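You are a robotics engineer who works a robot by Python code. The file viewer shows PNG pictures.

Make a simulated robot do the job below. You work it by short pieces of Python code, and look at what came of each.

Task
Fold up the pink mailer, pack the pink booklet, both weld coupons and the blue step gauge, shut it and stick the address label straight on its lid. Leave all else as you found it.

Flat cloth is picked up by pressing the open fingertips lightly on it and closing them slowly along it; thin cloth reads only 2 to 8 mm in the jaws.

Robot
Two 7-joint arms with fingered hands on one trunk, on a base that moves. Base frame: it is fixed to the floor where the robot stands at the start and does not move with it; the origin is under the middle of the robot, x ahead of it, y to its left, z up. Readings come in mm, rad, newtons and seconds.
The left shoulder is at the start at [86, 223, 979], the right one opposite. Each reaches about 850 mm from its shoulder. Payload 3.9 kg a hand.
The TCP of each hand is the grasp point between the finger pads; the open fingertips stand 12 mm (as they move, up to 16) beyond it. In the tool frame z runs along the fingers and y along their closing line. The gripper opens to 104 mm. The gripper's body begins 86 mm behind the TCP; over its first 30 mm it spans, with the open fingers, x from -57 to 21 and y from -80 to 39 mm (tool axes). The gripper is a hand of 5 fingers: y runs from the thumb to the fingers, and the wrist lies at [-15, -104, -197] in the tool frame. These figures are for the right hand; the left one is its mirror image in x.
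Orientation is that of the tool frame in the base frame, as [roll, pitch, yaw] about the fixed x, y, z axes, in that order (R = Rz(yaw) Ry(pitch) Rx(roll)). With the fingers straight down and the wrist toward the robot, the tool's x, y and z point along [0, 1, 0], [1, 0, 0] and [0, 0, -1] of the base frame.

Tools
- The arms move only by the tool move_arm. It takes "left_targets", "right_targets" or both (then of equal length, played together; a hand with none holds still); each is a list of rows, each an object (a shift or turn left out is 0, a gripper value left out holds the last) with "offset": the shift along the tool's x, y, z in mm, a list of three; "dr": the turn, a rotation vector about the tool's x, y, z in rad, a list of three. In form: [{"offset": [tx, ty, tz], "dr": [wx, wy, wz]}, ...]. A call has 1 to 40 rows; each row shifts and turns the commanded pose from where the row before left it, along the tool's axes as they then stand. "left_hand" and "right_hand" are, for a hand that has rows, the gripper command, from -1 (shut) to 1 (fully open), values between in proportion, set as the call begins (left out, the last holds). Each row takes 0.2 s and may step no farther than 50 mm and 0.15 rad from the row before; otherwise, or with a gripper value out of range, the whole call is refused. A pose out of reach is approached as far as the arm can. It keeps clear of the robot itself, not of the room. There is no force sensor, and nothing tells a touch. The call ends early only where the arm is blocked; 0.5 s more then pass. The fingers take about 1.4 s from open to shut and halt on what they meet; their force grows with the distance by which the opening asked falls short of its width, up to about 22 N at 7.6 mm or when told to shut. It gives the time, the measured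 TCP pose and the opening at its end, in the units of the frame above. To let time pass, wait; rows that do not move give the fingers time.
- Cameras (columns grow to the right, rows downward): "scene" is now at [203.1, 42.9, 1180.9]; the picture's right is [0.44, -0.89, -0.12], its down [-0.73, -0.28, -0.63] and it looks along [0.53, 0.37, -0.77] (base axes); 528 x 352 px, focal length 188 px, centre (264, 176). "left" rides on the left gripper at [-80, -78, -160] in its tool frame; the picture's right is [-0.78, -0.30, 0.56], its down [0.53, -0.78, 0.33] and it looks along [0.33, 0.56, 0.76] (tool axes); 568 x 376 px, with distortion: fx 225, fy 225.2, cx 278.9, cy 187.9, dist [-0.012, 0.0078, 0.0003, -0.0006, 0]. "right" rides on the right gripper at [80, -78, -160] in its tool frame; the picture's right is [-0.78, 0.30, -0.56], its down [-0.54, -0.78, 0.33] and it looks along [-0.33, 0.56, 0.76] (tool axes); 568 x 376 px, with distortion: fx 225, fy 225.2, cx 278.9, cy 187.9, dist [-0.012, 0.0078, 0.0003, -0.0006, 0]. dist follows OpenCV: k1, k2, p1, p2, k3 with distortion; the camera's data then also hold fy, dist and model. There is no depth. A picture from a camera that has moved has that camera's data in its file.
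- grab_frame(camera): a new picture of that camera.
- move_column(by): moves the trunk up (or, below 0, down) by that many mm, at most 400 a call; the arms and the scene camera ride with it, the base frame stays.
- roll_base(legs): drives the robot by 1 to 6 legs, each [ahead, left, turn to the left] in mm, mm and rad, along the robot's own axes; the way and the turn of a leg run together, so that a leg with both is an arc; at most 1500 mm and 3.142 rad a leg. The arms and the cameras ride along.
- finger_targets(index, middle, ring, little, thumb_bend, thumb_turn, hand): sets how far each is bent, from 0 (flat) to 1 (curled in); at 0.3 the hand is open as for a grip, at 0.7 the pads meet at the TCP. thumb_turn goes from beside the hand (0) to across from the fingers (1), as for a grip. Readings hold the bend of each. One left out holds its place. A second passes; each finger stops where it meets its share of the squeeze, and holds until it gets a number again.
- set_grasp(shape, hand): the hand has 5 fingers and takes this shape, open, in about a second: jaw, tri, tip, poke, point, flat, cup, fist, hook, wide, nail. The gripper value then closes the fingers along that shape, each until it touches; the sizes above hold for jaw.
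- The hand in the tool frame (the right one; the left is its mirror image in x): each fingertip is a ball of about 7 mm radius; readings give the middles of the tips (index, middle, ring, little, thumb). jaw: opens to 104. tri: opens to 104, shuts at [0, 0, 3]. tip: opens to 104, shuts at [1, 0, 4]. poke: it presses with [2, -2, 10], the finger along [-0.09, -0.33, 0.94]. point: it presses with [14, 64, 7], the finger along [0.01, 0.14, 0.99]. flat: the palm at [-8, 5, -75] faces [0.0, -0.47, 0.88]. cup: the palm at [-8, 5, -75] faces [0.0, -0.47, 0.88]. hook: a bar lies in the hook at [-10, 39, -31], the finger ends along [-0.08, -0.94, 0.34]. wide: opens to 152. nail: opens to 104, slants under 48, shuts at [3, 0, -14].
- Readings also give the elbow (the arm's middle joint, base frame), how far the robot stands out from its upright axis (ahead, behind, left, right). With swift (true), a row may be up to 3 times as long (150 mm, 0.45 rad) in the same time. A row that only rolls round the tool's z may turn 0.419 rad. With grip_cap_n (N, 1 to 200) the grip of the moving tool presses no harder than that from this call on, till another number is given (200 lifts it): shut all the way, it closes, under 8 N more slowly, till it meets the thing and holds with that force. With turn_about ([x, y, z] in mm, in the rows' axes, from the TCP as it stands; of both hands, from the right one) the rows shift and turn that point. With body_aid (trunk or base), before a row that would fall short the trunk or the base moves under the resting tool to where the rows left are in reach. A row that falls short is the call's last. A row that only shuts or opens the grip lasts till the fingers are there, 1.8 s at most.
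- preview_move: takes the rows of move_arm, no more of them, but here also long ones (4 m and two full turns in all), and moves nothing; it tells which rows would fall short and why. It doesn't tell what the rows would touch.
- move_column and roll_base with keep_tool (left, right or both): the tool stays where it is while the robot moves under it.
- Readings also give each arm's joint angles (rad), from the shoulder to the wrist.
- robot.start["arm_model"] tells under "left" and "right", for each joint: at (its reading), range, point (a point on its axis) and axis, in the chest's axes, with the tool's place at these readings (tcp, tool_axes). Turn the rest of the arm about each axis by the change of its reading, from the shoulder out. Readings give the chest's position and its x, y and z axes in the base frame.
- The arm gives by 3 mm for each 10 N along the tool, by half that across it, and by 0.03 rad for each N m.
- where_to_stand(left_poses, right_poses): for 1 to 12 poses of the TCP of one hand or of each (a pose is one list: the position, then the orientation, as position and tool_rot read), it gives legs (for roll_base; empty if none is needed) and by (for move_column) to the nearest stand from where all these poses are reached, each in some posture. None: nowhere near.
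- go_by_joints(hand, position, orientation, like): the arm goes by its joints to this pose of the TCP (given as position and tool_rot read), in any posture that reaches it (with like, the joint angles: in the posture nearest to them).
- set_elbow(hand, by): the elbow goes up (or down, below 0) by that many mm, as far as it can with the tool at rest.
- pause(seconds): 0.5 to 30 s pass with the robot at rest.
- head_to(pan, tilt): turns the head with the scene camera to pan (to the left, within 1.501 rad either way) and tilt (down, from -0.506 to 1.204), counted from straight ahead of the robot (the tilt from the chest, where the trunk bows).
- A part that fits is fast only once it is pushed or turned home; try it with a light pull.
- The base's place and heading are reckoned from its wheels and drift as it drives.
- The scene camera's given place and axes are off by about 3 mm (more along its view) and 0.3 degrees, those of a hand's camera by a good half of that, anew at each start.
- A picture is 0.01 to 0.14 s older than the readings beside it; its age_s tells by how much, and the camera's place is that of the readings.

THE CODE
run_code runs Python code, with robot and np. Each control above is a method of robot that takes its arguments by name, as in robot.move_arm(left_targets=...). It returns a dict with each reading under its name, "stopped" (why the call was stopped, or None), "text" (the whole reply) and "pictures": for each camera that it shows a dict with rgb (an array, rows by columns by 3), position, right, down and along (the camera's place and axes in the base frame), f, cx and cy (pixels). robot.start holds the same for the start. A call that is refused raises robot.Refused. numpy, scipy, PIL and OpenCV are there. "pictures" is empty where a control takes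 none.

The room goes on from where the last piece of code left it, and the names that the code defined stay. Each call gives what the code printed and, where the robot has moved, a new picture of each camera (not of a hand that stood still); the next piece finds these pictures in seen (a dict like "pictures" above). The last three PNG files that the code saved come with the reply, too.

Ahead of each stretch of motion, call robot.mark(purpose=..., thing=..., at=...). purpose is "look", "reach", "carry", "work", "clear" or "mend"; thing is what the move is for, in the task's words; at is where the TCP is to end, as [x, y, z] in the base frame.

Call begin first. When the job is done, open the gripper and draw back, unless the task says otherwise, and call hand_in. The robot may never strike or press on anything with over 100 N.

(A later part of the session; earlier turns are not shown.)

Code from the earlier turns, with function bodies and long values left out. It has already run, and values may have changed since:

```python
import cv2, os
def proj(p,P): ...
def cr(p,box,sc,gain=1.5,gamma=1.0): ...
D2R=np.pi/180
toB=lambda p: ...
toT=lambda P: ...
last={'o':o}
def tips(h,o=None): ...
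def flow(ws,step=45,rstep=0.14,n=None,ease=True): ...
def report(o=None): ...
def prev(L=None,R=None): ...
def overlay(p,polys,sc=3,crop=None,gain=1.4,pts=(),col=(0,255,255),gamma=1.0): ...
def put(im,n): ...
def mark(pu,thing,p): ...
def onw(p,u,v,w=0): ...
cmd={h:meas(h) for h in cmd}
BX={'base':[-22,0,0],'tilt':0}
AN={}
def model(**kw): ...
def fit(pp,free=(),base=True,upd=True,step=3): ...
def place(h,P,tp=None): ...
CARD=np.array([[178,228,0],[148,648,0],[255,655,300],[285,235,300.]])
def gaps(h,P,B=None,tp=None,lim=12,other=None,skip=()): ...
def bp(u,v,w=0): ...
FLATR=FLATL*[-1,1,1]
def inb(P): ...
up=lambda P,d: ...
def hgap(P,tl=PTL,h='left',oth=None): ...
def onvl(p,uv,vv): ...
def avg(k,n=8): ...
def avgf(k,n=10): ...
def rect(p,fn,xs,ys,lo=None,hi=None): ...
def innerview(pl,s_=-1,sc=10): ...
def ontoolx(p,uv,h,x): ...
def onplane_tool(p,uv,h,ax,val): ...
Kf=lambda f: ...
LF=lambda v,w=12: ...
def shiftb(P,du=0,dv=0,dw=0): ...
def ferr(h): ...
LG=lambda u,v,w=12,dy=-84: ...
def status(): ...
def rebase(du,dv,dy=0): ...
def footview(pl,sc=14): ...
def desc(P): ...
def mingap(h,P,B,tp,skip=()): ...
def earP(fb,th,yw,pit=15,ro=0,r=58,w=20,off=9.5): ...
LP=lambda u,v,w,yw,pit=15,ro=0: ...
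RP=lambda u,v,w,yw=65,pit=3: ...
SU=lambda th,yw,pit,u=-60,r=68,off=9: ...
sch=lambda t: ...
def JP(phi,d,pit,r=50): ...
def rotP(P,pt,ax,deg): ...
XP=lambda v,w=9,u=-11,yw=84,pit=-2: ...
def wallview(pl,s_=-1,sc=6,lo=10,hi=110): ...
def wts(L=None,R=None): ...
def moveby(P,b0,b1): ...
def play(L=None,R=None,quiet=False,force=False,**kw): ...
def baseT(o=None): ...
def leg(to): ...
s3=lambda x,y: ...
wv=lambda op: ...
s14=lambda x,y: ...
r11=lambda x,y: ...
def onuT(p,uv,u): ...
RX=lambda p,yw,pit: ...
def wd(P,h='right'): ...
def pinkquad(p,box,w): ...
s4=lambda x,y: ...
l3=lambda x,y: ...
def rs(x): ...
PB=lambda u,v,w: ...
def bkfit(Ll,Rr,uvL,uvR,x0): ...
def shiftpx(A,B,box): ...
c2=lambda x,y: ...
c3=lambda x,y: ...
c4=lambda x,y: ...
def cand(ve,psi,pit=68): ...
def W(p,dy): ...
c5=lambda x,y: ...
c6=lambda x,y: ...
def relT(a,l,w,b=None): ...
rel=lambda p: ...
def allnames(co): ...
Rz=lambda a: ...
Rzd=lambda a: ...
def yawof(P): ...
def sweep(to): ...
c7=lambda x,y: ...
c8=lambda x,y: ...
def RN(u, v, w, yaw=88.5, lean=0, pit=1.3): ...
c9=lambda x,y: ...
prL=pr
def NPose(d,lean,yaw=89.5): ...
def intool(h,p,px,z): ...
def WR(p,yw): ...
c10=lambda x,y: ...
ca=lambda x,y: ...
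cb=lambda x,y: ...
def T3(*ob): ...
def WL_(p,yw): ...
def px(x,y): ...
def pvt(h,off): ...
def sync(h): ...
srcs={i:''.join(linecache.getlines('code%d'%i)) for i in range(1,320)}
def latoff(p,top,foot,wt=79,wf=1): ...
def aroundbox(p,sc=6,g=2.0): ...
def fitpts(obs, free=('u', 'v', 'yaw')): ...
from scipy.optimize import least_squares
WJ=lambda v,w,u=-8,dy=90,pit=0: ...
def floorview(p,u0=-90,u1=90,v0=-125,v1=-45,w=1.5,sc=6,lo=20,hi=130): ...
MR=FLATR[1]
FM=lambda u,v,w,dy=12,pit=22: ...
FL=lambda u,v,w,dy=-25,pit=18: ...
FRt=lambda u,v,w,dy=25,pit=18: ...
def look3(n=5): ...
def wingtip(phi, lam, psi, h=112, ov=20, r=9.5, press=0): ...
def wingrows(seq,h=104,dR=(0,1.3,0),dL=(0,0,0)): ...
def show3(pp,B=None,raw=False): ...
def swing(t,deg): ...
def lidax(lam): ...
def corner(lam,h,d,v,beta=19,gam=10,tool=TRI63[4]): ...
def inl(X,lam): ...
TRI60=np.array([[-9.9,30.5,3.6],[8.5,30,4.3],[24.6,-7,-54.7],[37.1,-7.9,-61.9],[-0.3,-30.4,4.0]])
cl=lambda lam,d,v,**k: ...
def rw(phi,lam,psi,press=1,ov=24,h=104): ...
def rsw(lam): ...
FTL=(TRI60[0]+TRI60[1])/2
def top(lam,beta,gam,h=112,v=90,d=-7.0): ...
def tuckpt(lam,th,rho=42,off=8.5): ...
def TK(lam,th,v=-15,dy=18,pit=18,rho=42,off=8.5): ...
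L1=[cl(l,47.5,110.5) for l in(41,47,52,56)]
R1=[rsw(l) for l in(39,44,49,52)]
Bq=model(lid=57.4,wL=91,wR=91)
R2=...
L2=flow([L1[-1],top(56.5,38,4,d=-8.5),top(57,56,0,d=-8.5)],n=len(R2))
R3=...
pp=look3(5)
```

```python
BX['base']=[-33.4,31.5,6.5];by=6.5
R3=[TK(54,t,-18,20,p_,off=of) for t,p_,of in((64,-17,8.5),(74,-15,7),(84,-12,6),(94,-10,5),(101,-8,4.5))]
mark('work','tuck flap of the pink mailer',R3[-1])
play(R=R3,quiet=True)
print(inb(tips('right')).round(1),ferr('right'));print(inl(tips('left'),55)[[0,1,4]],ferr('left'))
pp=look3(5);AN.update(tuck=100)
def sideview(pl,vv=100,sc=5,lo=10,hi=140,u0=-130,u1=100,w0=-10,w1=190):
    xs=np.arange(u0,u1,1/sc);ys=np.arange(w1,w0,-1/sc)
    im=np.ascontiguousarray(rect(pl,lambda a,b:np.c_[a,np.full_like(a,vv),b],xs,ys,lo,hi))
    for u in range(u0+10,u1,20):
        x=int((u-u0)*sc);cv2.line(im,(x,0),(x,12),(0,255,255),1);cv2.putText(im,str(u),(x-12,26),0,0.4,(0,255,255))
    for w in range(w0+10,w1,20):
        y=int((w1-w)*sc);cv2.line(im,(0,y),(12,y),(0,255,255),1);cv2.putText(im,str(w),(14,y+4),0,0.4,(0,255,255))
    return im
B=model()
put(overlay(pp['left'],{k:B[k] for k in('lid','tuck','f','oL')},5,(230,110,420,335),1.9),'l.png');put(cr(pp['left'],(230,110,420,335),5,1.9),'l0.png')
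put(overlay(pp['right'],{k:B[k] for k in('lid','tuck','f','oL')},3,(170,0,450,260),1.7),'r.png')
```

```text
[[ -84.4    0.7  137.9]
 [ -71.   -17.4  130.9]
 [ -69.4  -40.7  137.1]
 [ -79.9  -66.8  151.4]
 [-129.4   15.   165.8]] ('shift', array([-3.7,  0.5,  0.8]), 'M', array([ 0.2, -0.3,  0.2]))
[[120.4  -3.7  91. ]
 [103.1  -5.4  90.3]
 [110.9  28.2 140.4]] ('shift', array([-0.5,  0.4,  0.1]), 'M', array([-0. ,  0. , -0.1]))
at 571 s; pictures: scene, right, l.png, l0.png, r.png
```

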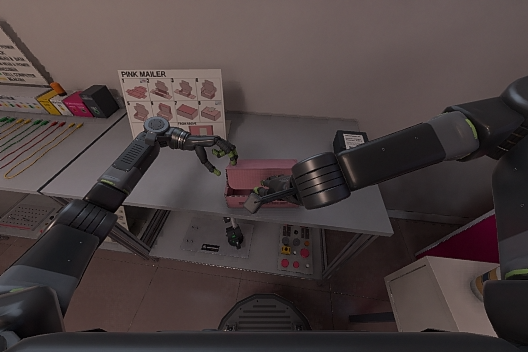

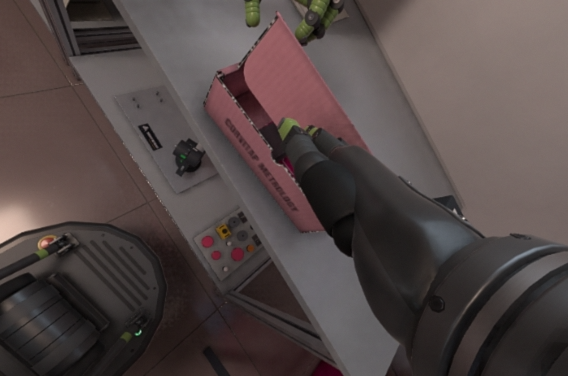

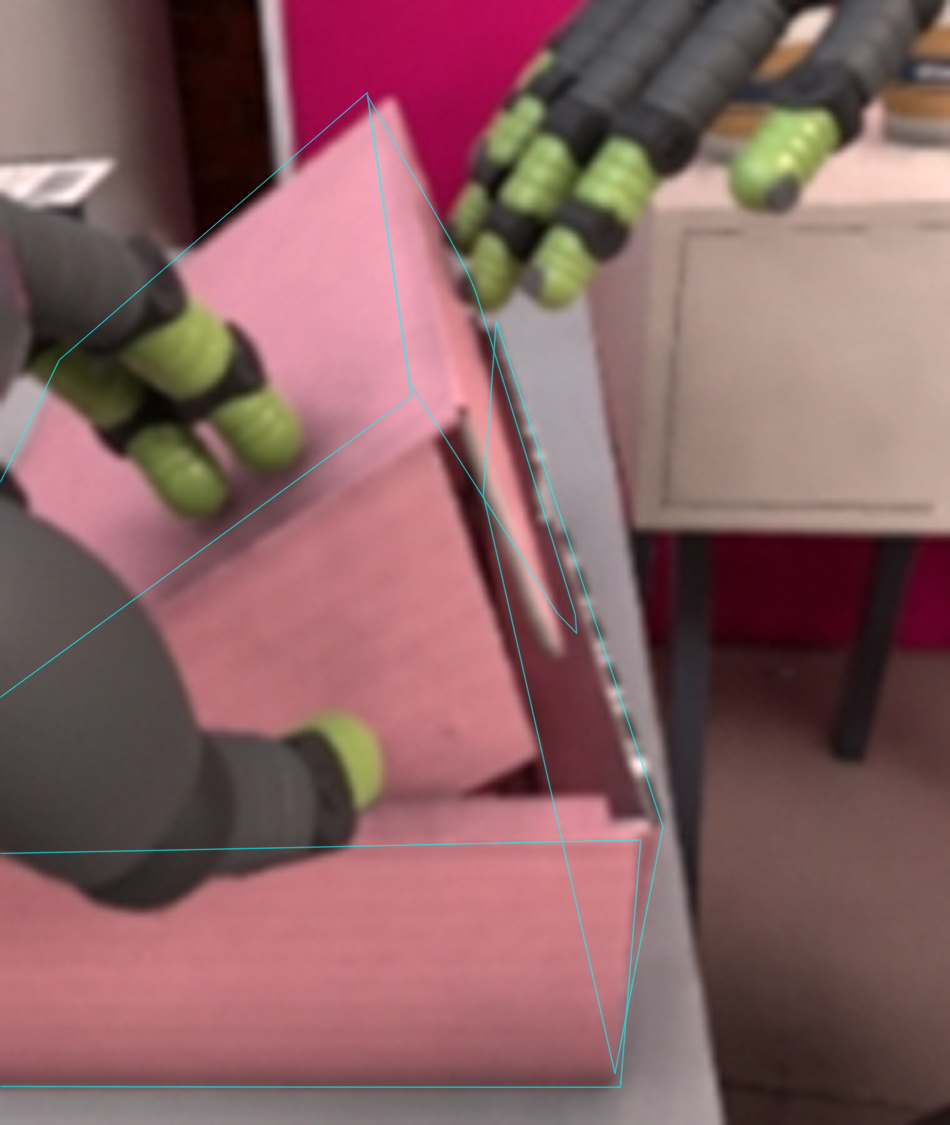

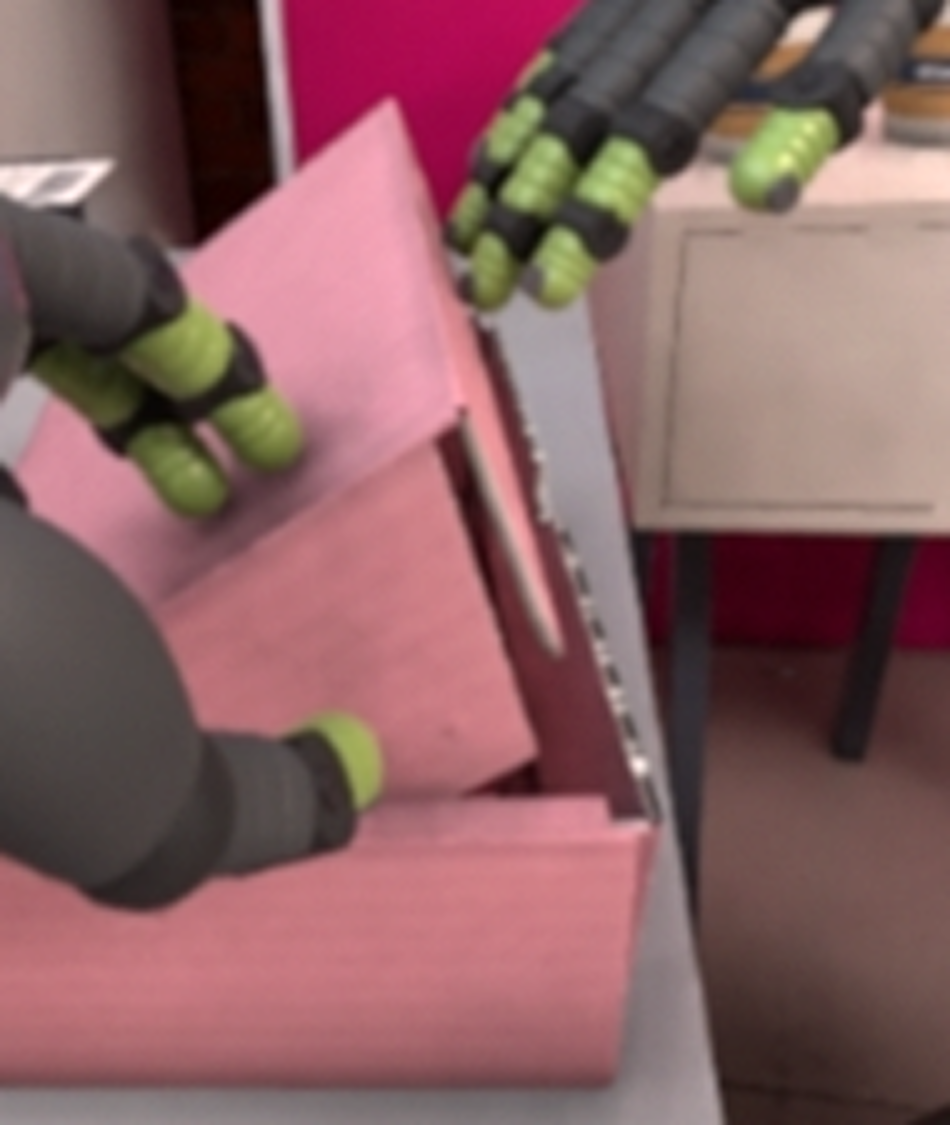

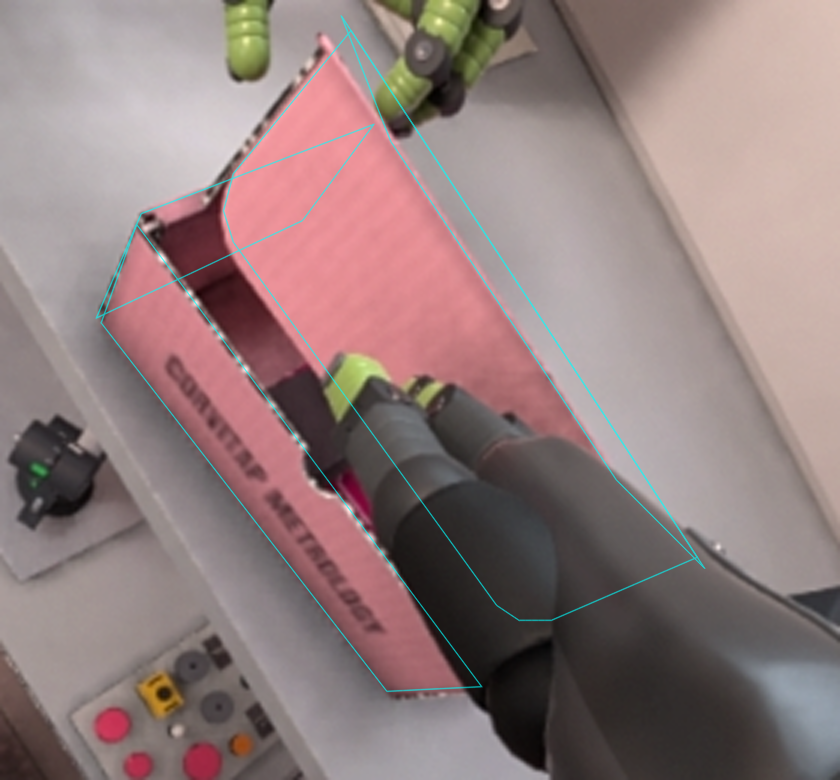

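```python
def tp3(lam,th,rho,v,Lh=153):
    C=np.array([82-Lh*np.sin(lam*D2R),76+Lh*np.cos(lam*D2R)]);A=(90+lam+th)*D2R;q=C+rho*np.array([np.cos(A),np.sin(A)]);return bp(q[0],v,q[1])
def dline(p_,uv,A,Bp):
    a,b=proj(p_,toB(np.array([A,Bp])));d=(b-a)/np.linalg.norm(b-a);e=np.array(uv)-a;return e[0]*d[1]-e[1]*d[0]
Lp=lambda x,y:(230+x/5,110+y/5);Rp=lambda x,y:(170+x/3,y/3)
def res(x):
    lam,th,Lh=x;pl,pr=pp['left'],pp['right']
    r=[*(proj(pl,toB(tp3(lam,th,0,-109,Lh)))[0]-Lp(391,101)),*(proj(pl,toB(tp3(lam,th,0,109,Lh)))[0]-Lp(462,412)),*(proj(pr,toB(tp3(lam,th,0,109,Lh)))[0]-Rp(322,39))]
    r+=[dline(pl,Lp(535,610),tp3(lam,th,0,104,Lh),tp3(lam,th,57,102,Lh))]
    r+=[dline(pr,Rp(*q),tp3(lam,th,72,86,Lh),tp3(lam,th,72,-86,Lh)) for q in((245,270),(310,362))]
    return r
r=least_squares(res,[57,103,153]);print(r.x.round(1),r.fun.round(1))
lam,th,Lh=r.x;e=inb(tp3(lam,th,72,0,Lh));print('edge',e.round(1),'radius',np.hypot(e[0]-82,e[2]-76).round(1))
print('front wall top',[inb(onw(pp['left'],*Lp(*q),77)).round(1) for q in((638,768),(570,560),(530,430))],[inb(onw(pp['right'],*Rp(*q),77)).round(1) for q in((190,293),(285,425))])
```

```text
[ 56.4 107.2 155.3] [ 0.1  0.5 -0.2  1.  -1.1 -2.3  0.2  0.4 -0.1]
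edge [-67.7  -0.   92.8] radius 150.7
front wall top [array([-81.4, 103.4,  77. ]), array([-81.2,  33.9,  77. ]), array([-81.8, -33. ,  77. ])] [array([-82.9,  85. ,  77. ]), array([-84.4,  22.9,  77. ])]
at 571 s; pictures: none, as the robot has not moved
```

```python
tM=inb(cmd['right'][0]+cmd['right'][1]@MR);print(tM)
R4=[];L4=[]
for dl,back,p_,ll in((3,1,-7,62),(7,2,-6,66.5),(10.5,2.5,-5,70),(13,2.5,-5,72.5)):
    u,v,w=swing(tM,dl);R4.append(FM(u-back,v,w,20,p_));L4.append(top(ll,56,0,d=-8.5))
mark('work','pink mailer lid, tuck into the box',R4[-1])
play(L=L4,R=R4,quiet=True)
print(inb(tips('right')).round(1),ferr('right'));print(inl(tips('left'),70)[[0,1,4]],ferr('left'))
pp=look3(5)
put(cr(pp['left'],(230,110,440,335),5,1.9),'l0.png');put(cr(pp['right'],(170,0,450,260),3,1.7),'r.png')
```

```text
[-63.6 -18.  129.8]
[[ -92.9    0.8  103. ]
 [ -76.   -16.9   97.1]
 [ -77.9  -40.6  102.4]
 [ -88.9  -66.8  115.9]
 [-138.8   14.8  129.4]] ('shift', array([-1.2,  0.7,  2. ]), 'M', array([-0.1,  0.1,  0.2]))
[[120.5  -6.5  89.5]
 [103.5  -7.6  89.7]
 [110.8  26.2 139.8]] ('shift', array([ 0.6, -0.4,  3. ]), 'M', array([-0.2,  0. , -0.1]))
at 573 s; pictures: scene, right, left, l0.png, r.png
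```

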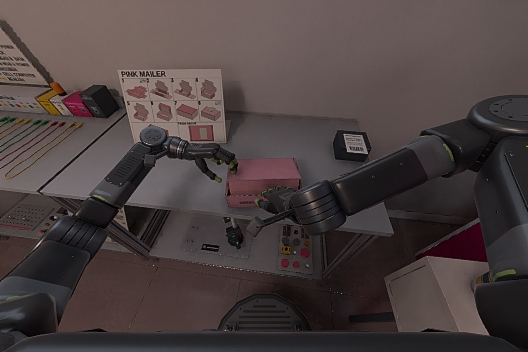

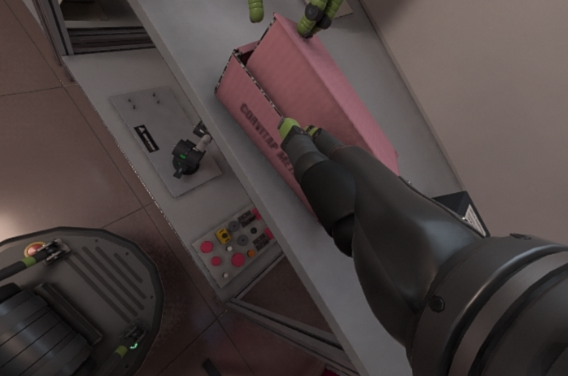

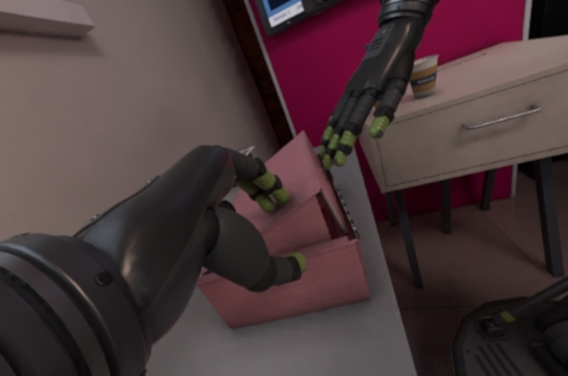

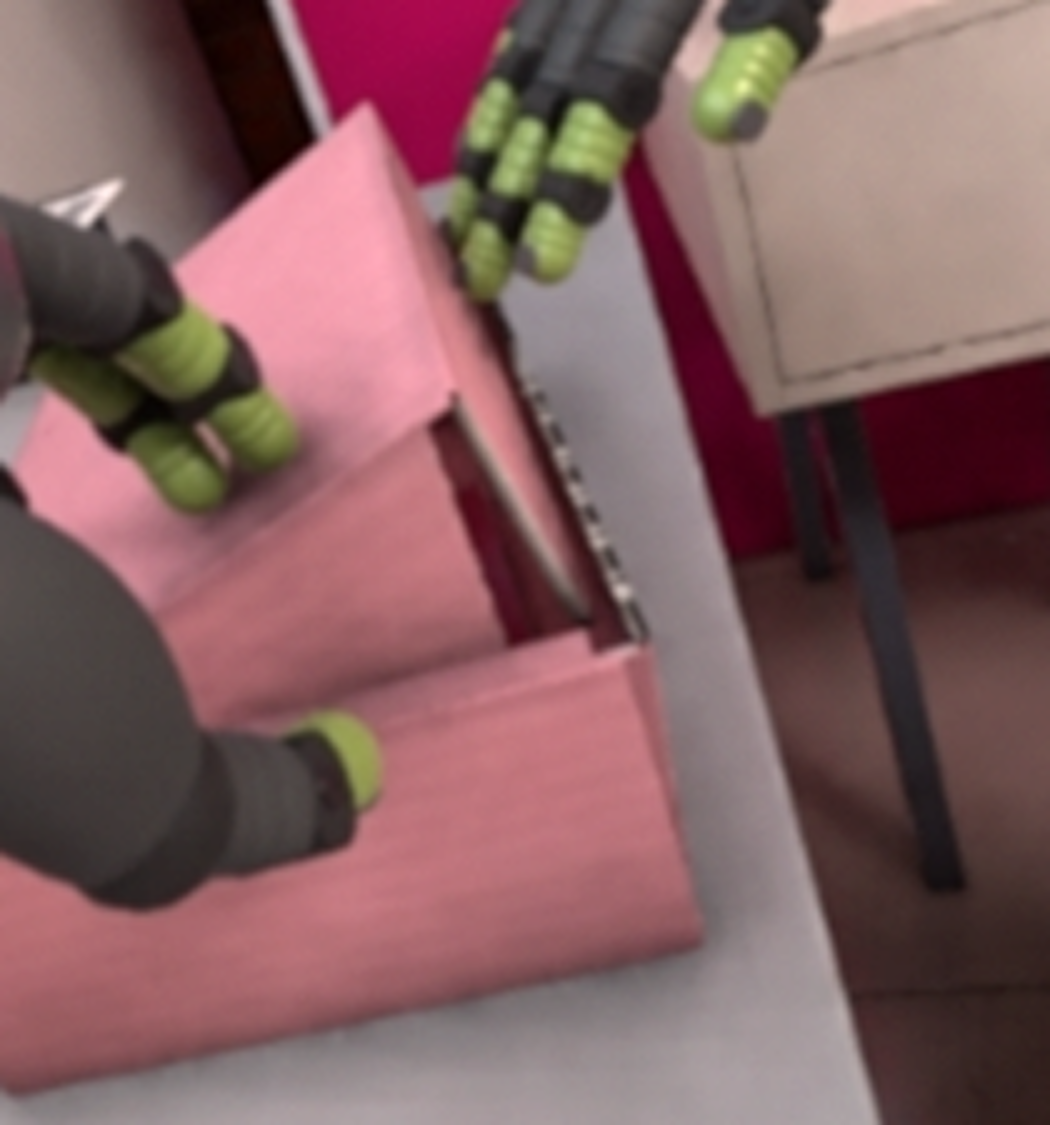

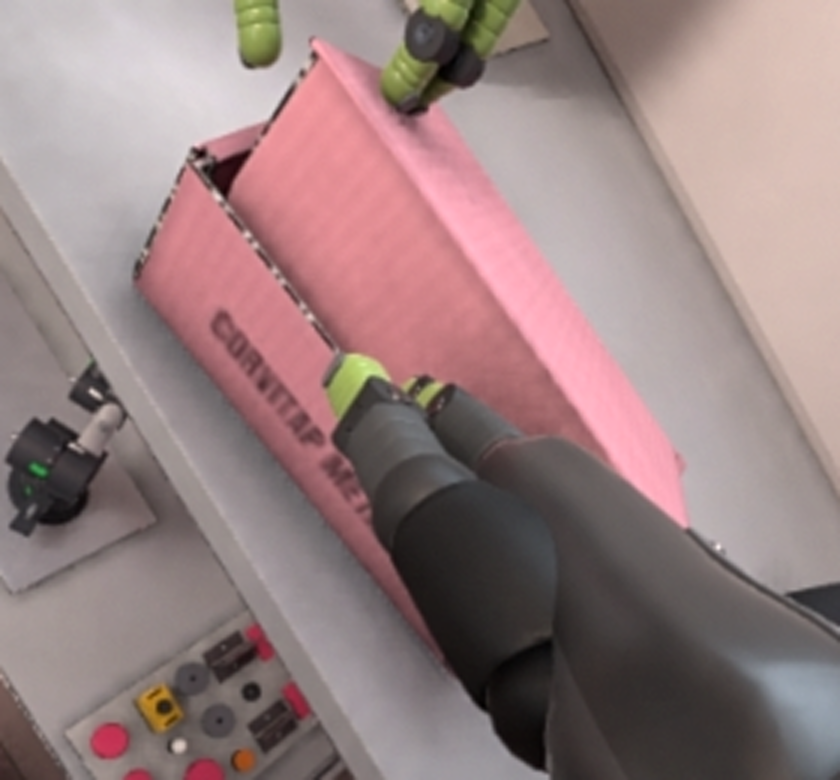

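```python
t0=inb(cmd['right'][0]+cmd['right'][1]@MR);print(t0)
R5=[FM(t0[0]-7,t0[1],t0[2]-2,20,-5),FM(t0[0]-16,t0[1]-2,t0[2]+2,21,-7)]+flow([FM(t0[0]-16,t0[1]-2,t0[2]+2,21,-7),FM(-98,-50,135,26,-14),FM(-70,-130,170,30,-14)],n=6)
L5=[top(l,56,0,d=-8.5) for l in(74,76,80,84,88,91,93.5,95.5)]
print([gaps('left',P,model(lid=93.4,tuck=90,wL=90,wR=90),TRI60,12) for P in L5[-1:]],[wd(a) for a in R5])
mark('work','pink mailer lid, pressed home',L5[-1])
play(L=L5,R=R5,quiet=True)
report();print(inb(tips('left'))[[0,1,4]].round(1),ferr('left'))
pp=look3(6)
put(cr(pp['left'],(230,90,470,335),4,1.9),'l0.png');put(cr(pp['right'],(100,0,450,260),3,1.7),'r.png');put(cr(pp['scene'],(200,130,330,220),8,1.7),'s.png')
```

```text
[-74.5 -18.   95.6]
[['lid-m3 -5', 'wL-i3 10']] [259, 255, 252, 253, 250, 252, 262, 270]
left tcp [-75.3 143.9  66.6] err [-0.5 -0.9  6.4] rot err 0.013 w 45.3 elbow [-390.3  405.9  137.5] q [0.597, 0.653, -0.545, 1.482, 1.99, -1.241, -1.391]
right tcp [-184.4 -160.3  177.6] err [-2.7  1.1  0.6] rot err 0.003 w 0.0 elbow [-280.9 -496.7  413.5] q [1.958, 1.049, -1.806, 2.391, 1.471, -1.229, 0.848]
t 575.8 stopped None ["left joints allow a turn about the tool's z of: [2.094, -0.873]", "right joints allow a turn about the tool's z of: [2.618, -3.84]"]
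[[-39.9  89.4  79.9]
 [-21.7  89.4  81.9]
 [-27.2 139.2  47.4]] ('shift', array([-0.6, -0.8,  6.4]), 'M', array([-0.4, -0.2, -0.1]))
at 576 s; pictures: scene, right, left, l0.png, r.png, s.png
```

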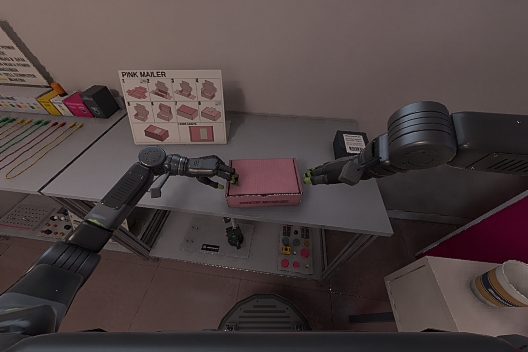

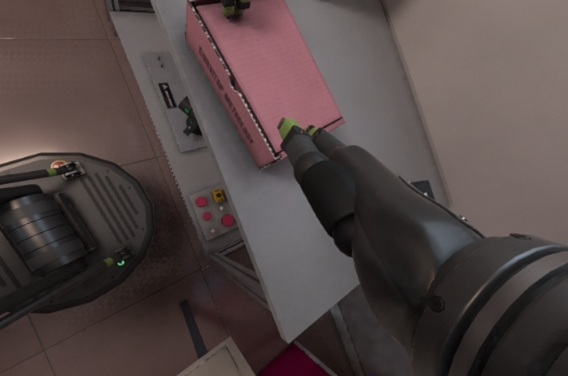

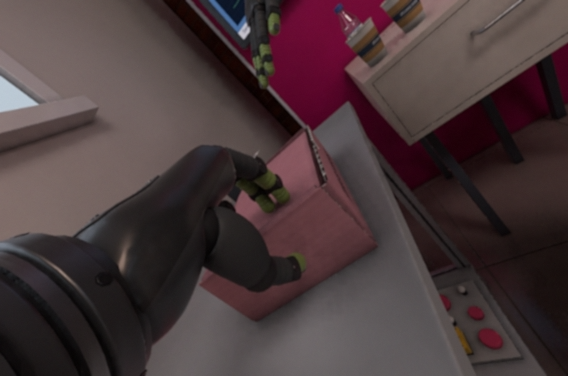

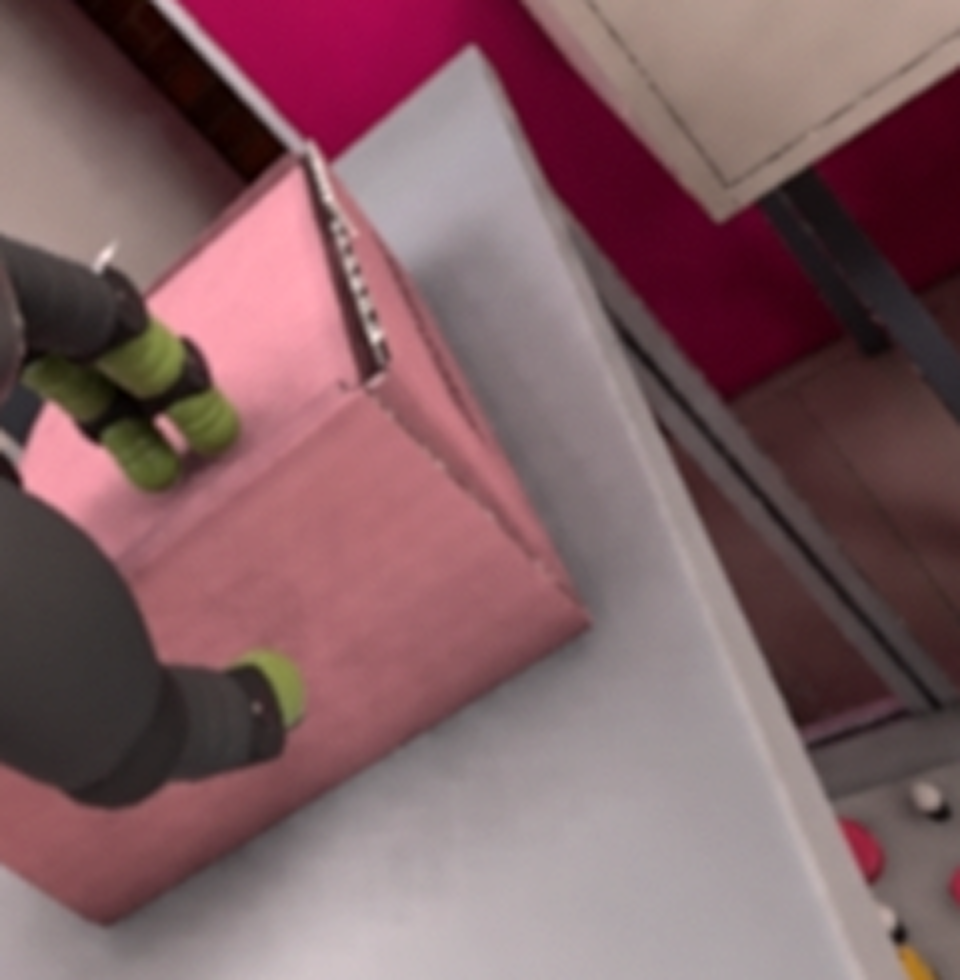

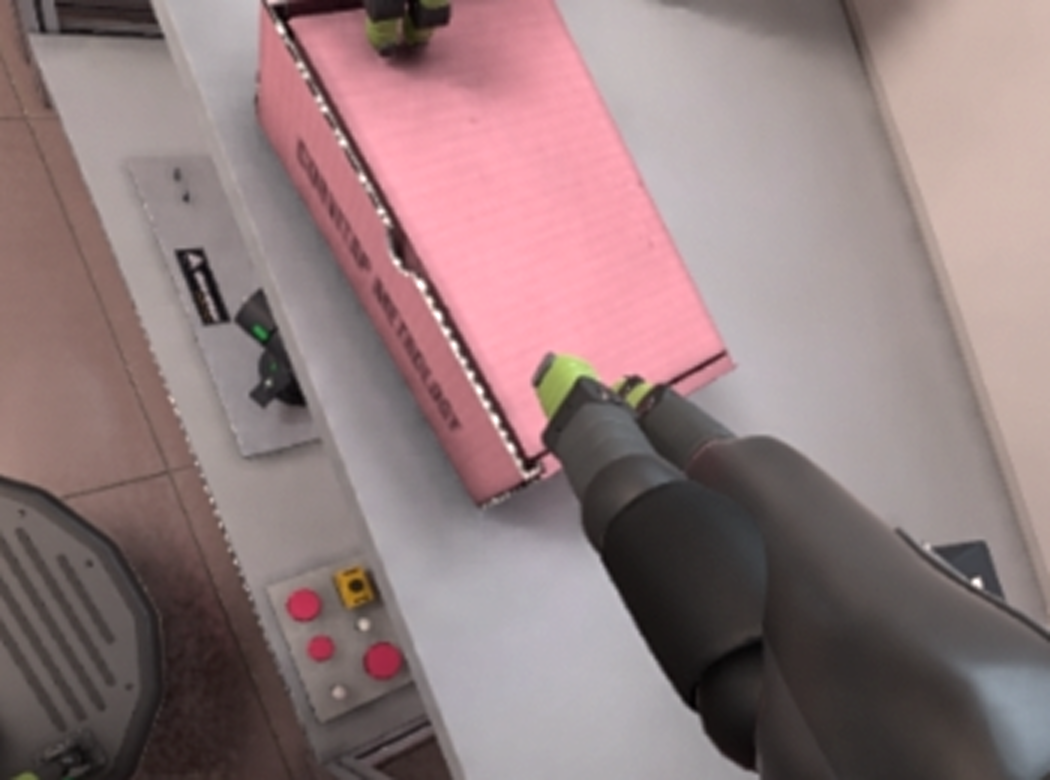

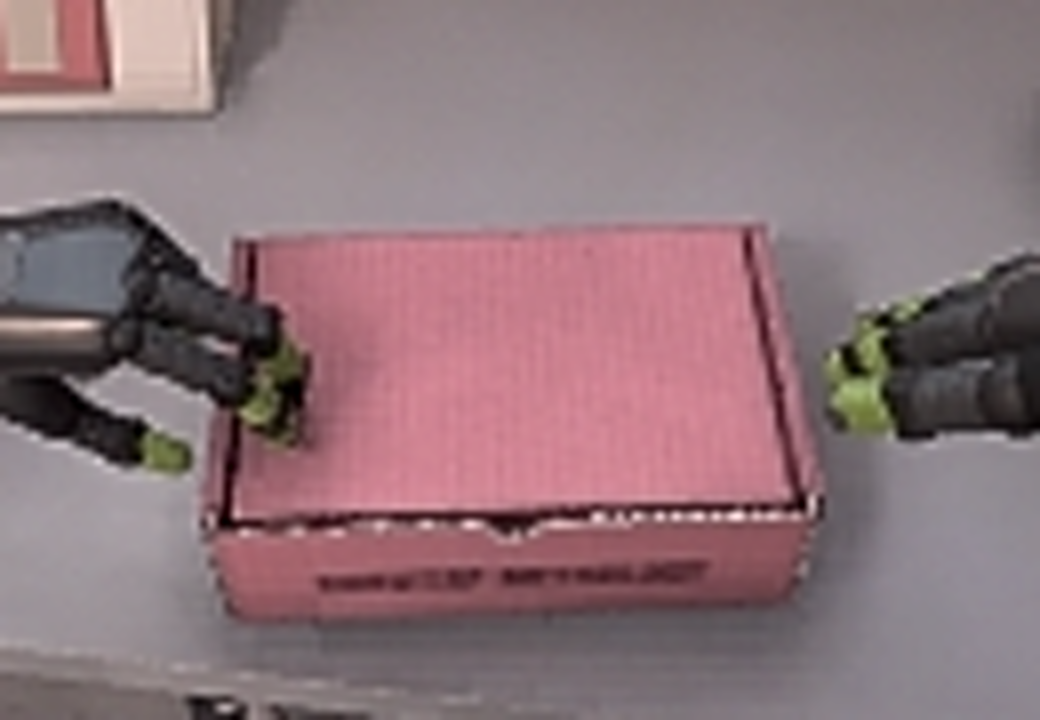

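```python
ppC=pp
mark('clear','pink mailer lid',up(cmd['left'],30))
play(L=[top(l,56,0,d=-8.5) for l in(93.5,91,88,84,81)],quiet=True)
print(inb(tips('left'))[[0,1,4]].round(1),ferr('left'))
pp=look3(8)
put(cr(pp['left'],(230,90,470,335),4,1.9),'l0.png');put(np.hstack([cr(x['right'],(170,0,360,180),4,1.7) for x in(ppC,pp)]),'r.png');put(cr(pp['scene'],(200,130,330,220),8,1.7),'s.png')
```

```text
[[-34.3  89.2 103.7]
 [-17.6  90.4  99.8]
 [-31.7 139.5  69.8]] ('shift', array([ 0.4, -0.7,  0.3]), 'M', array([0. , 0.1, 0. ]))
at 577 s; pictures: scene, left, l0.png, r.png, s.png
```

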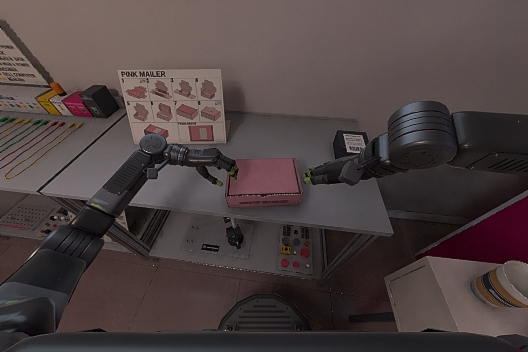

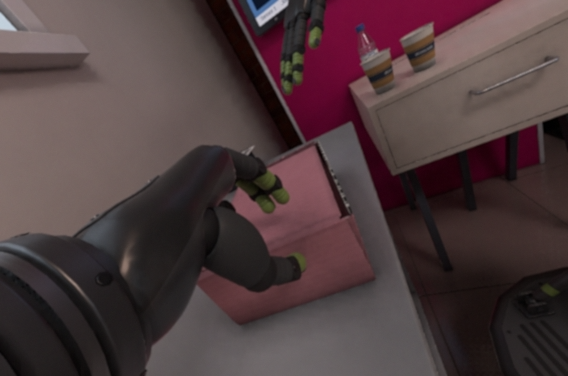

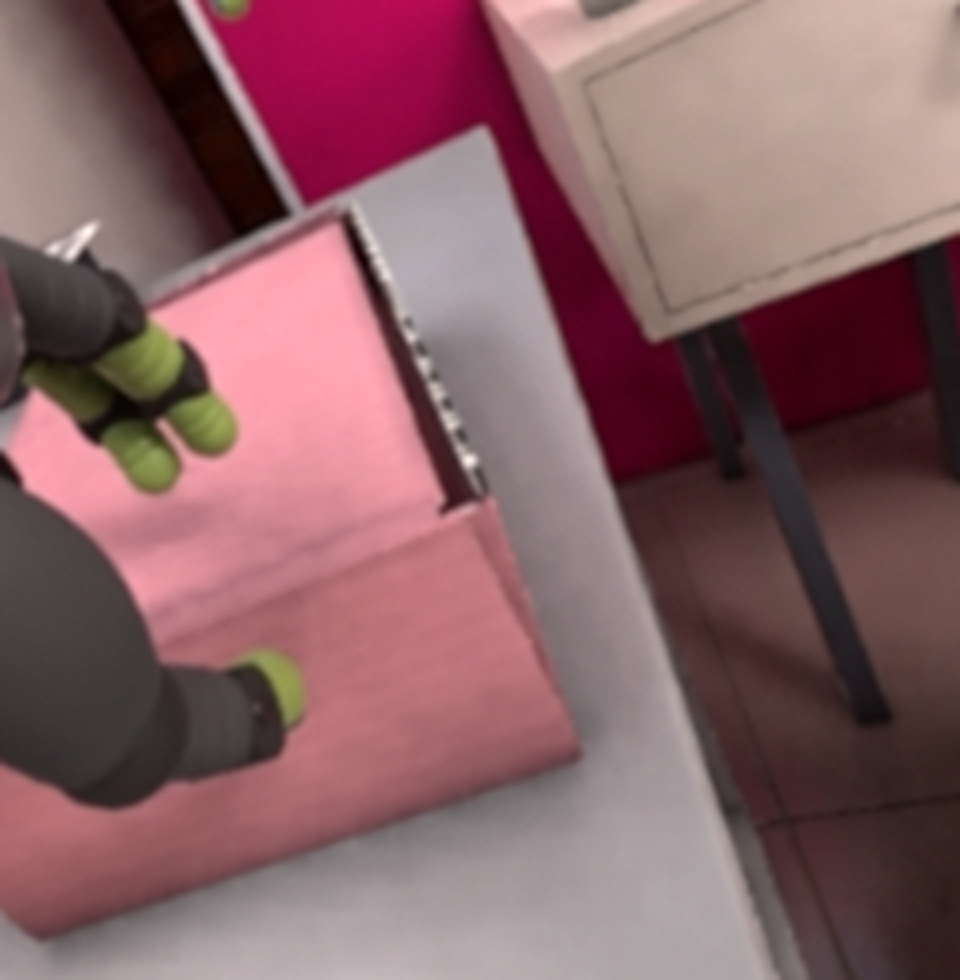

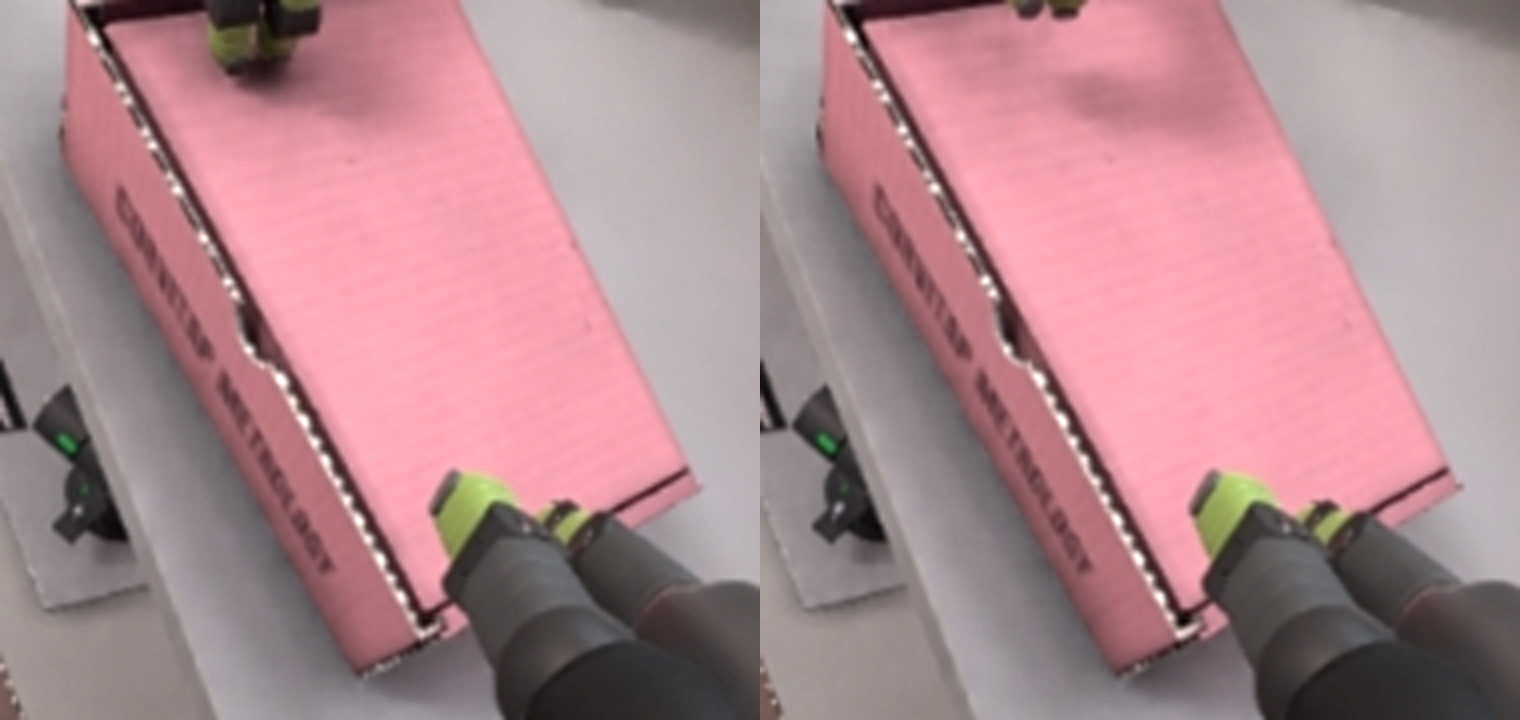

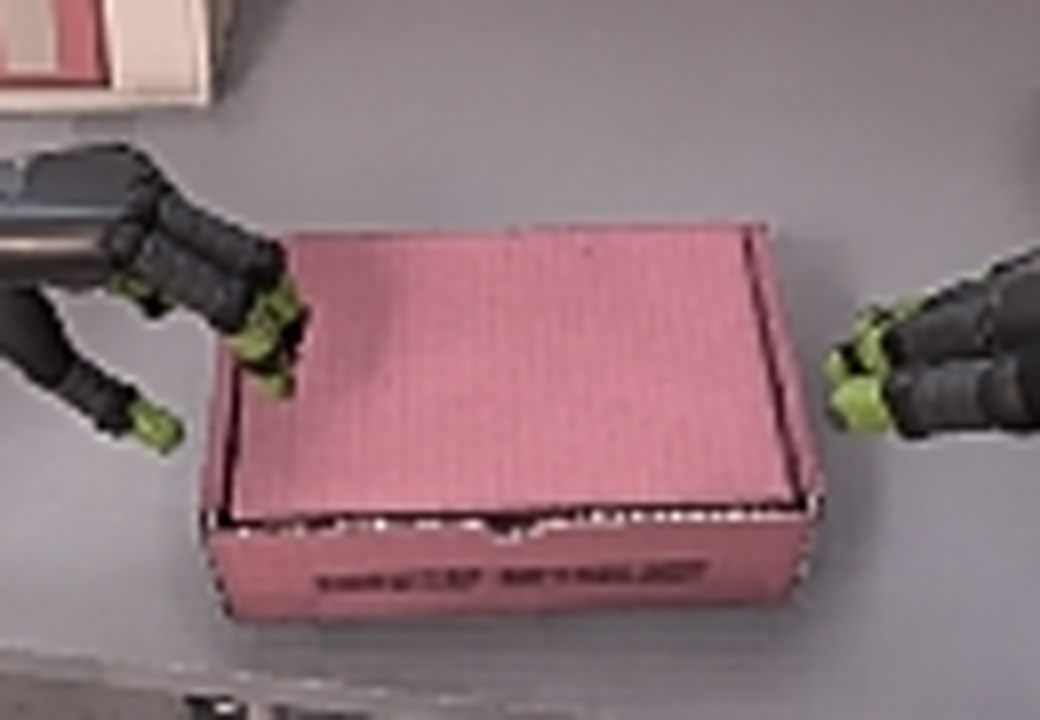

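```python
ppS=pp
put(cr(prL,(0,0,568,376),2,1.8),'a.png')
p=avgf('scene',16)
put(cr(p,(322,118,382,168),16,1.7),'b.png')
put(cr(p,(165,105,235,150),14,1.7),'c.png')
print(p['position'],toT(p['position']))
for i,s in srcs.items():
    if 'prL' in s: print('---',i);print(s[:1500])
```

```text
[  91.9  -31.6 1437.2] [-442.9  -17.5  554. ]
--- 280
c9=lambda x,y:(170+x/7-0.5,130+y/7-0.5)
for nm,(x_,y_) in dict(FL=(500,443),b1=(712,610),b2=(592,925),eL=(912,780),eR=(365,797)).items():
    print(nm,[onw(pr,*c9(x_,y_),w_).round(1) for w_ in (1.5,3.5,5.5)])
print('disp corner',[onw(pr,*c9(465,540),w_).round(1) for w_ in (60,66,72)])
S2=avgf('scene',8); prL=pr; SL=S2
put(cr(S2,(405,150,505,255),10,1.8),'a.png'); put(cr(pr,(0,0,284,376),3,1.5),'b.png')
--- 283
for nm,(x_,y_) in dict(FL=(680,415),FRt=(515,765),FRb=(500,772),BR=(1185,1140),b2=(835,945)).items():
    print(nm,[onw(pr,*c9(x_,y_),w_).round(1) for w_ in (3.5,6,8,10)])
print([onw(prL,*c9(x_,y_),3.5).round(1) for x_,y_ in ((870,975),(888,915))])
at 577 s; pictures: a.png, b.png, c.png
```

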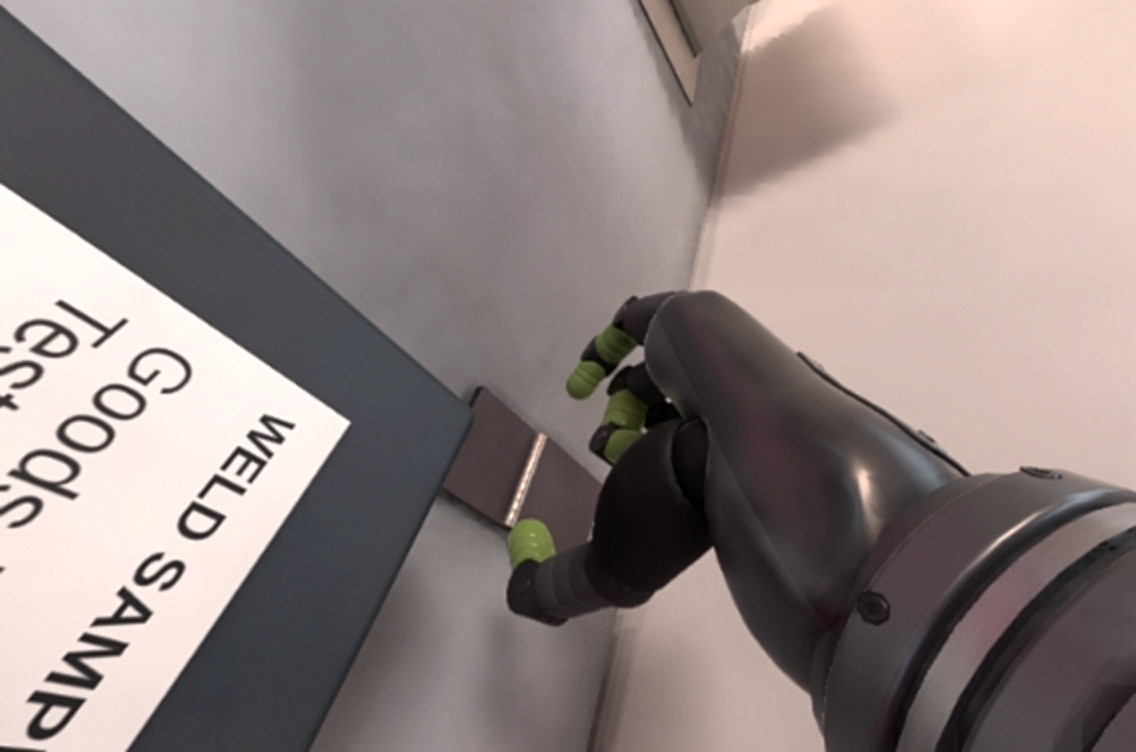

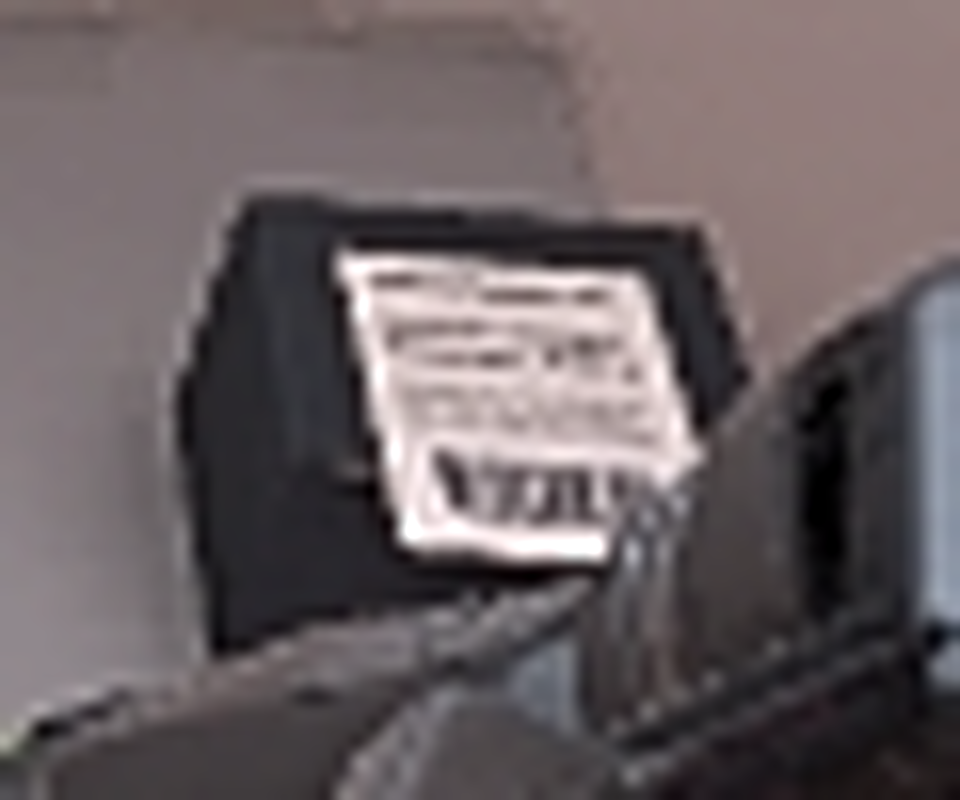

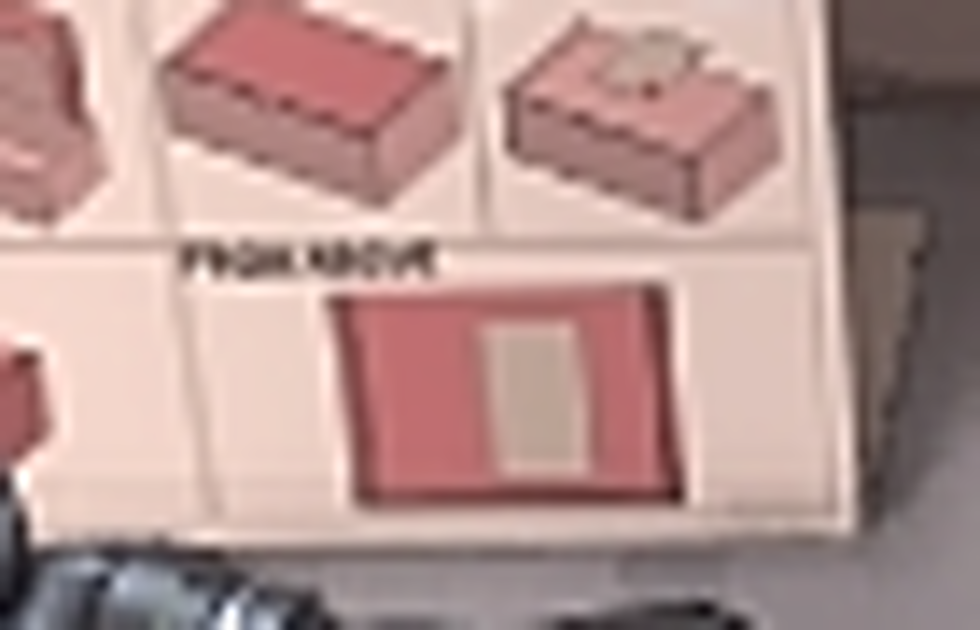

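```python
def cardview(p_,sc=4,a0=0,a1=240,b0=-5,b1=170):
    O=CARD[0];ea=(CARD[1]-O)/np.linalg.norm(CARD[1]-O);eb=(CARD[3]-O)/np.linalg.norm(CARD[3]-O)
    A,Bq=np.meshgrid(np.arange(a1,a0,-1/sc),np.arange(b1,b0,-1/sc));P=O+A.ravel()[:,None]*ea+Bq.ravel()[:,None]*eb
    uv=proj(p_,toB(P)).astype(np.float32)-0.5
    im=cv2.remap(p_.get('f32',p_['rgb'].astype(np.float32)),uv[:,0].reshape(A.shape),uv[:,1].reshape(A.shape),cv2.INTER_CUBIC)
    return np.clip(im/np.percentile(im,97)*240,0,255).astype(np.uint8)
put(cardview(p,a0=-20,a1=220),'a.png')
cands={k:v for k,v in globals().items() if isinstance(v,dict) and 'rgb' in v and v['rgb'].shape[1]==568}
c0=CARD[0]+(CARD[1]-CARD[0])*0.2+(CARD[3]-CARD[0])*0.12
out=[]
for k,v in cands.items():
    uv=proj(v,toB(c0))[0]
    if np.isfinite(uv).all() and 30<uv[0]<540 and 30<uv[1]<350: out.append((round(np.linalg.norm(toT(v['position'])-c0)),k,uv.round()))
print(sorted(out,key=lambda t:t[0]))
ks=[t[1] for t in sorted(out,key=lambda t:t[0])][:8]
ims=[cardview(cands[k],sc=2,a0=-30,a1=230,b0=-20,b1=160) for k in ks]
while len(ims)%2: ims.append(ims[-1]*0)
put(np.vstack([np.hstack(ims[i:i+2]) for i in range(0,len(ims),2)]),'b.png')
```

```text
[(462, 'L0', array([298., 156.])), (526, 'pl', array([208., 163.])), (526, 'pl3', array([208., 164.])), (526, 'pl4', array([208., 164.])), (526, 'pl5', array([208., 164.])), (527, 'pl2', array([208., 163.])), (580, 'pr2', array([428., 130.])), (585, 'Rr', array([347., 107.])), (585, 'Rb2', array([347., 107.])), (623, 'pr', array([359., 122.]))]
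at 577 s; pictures: a.png, b.png
```

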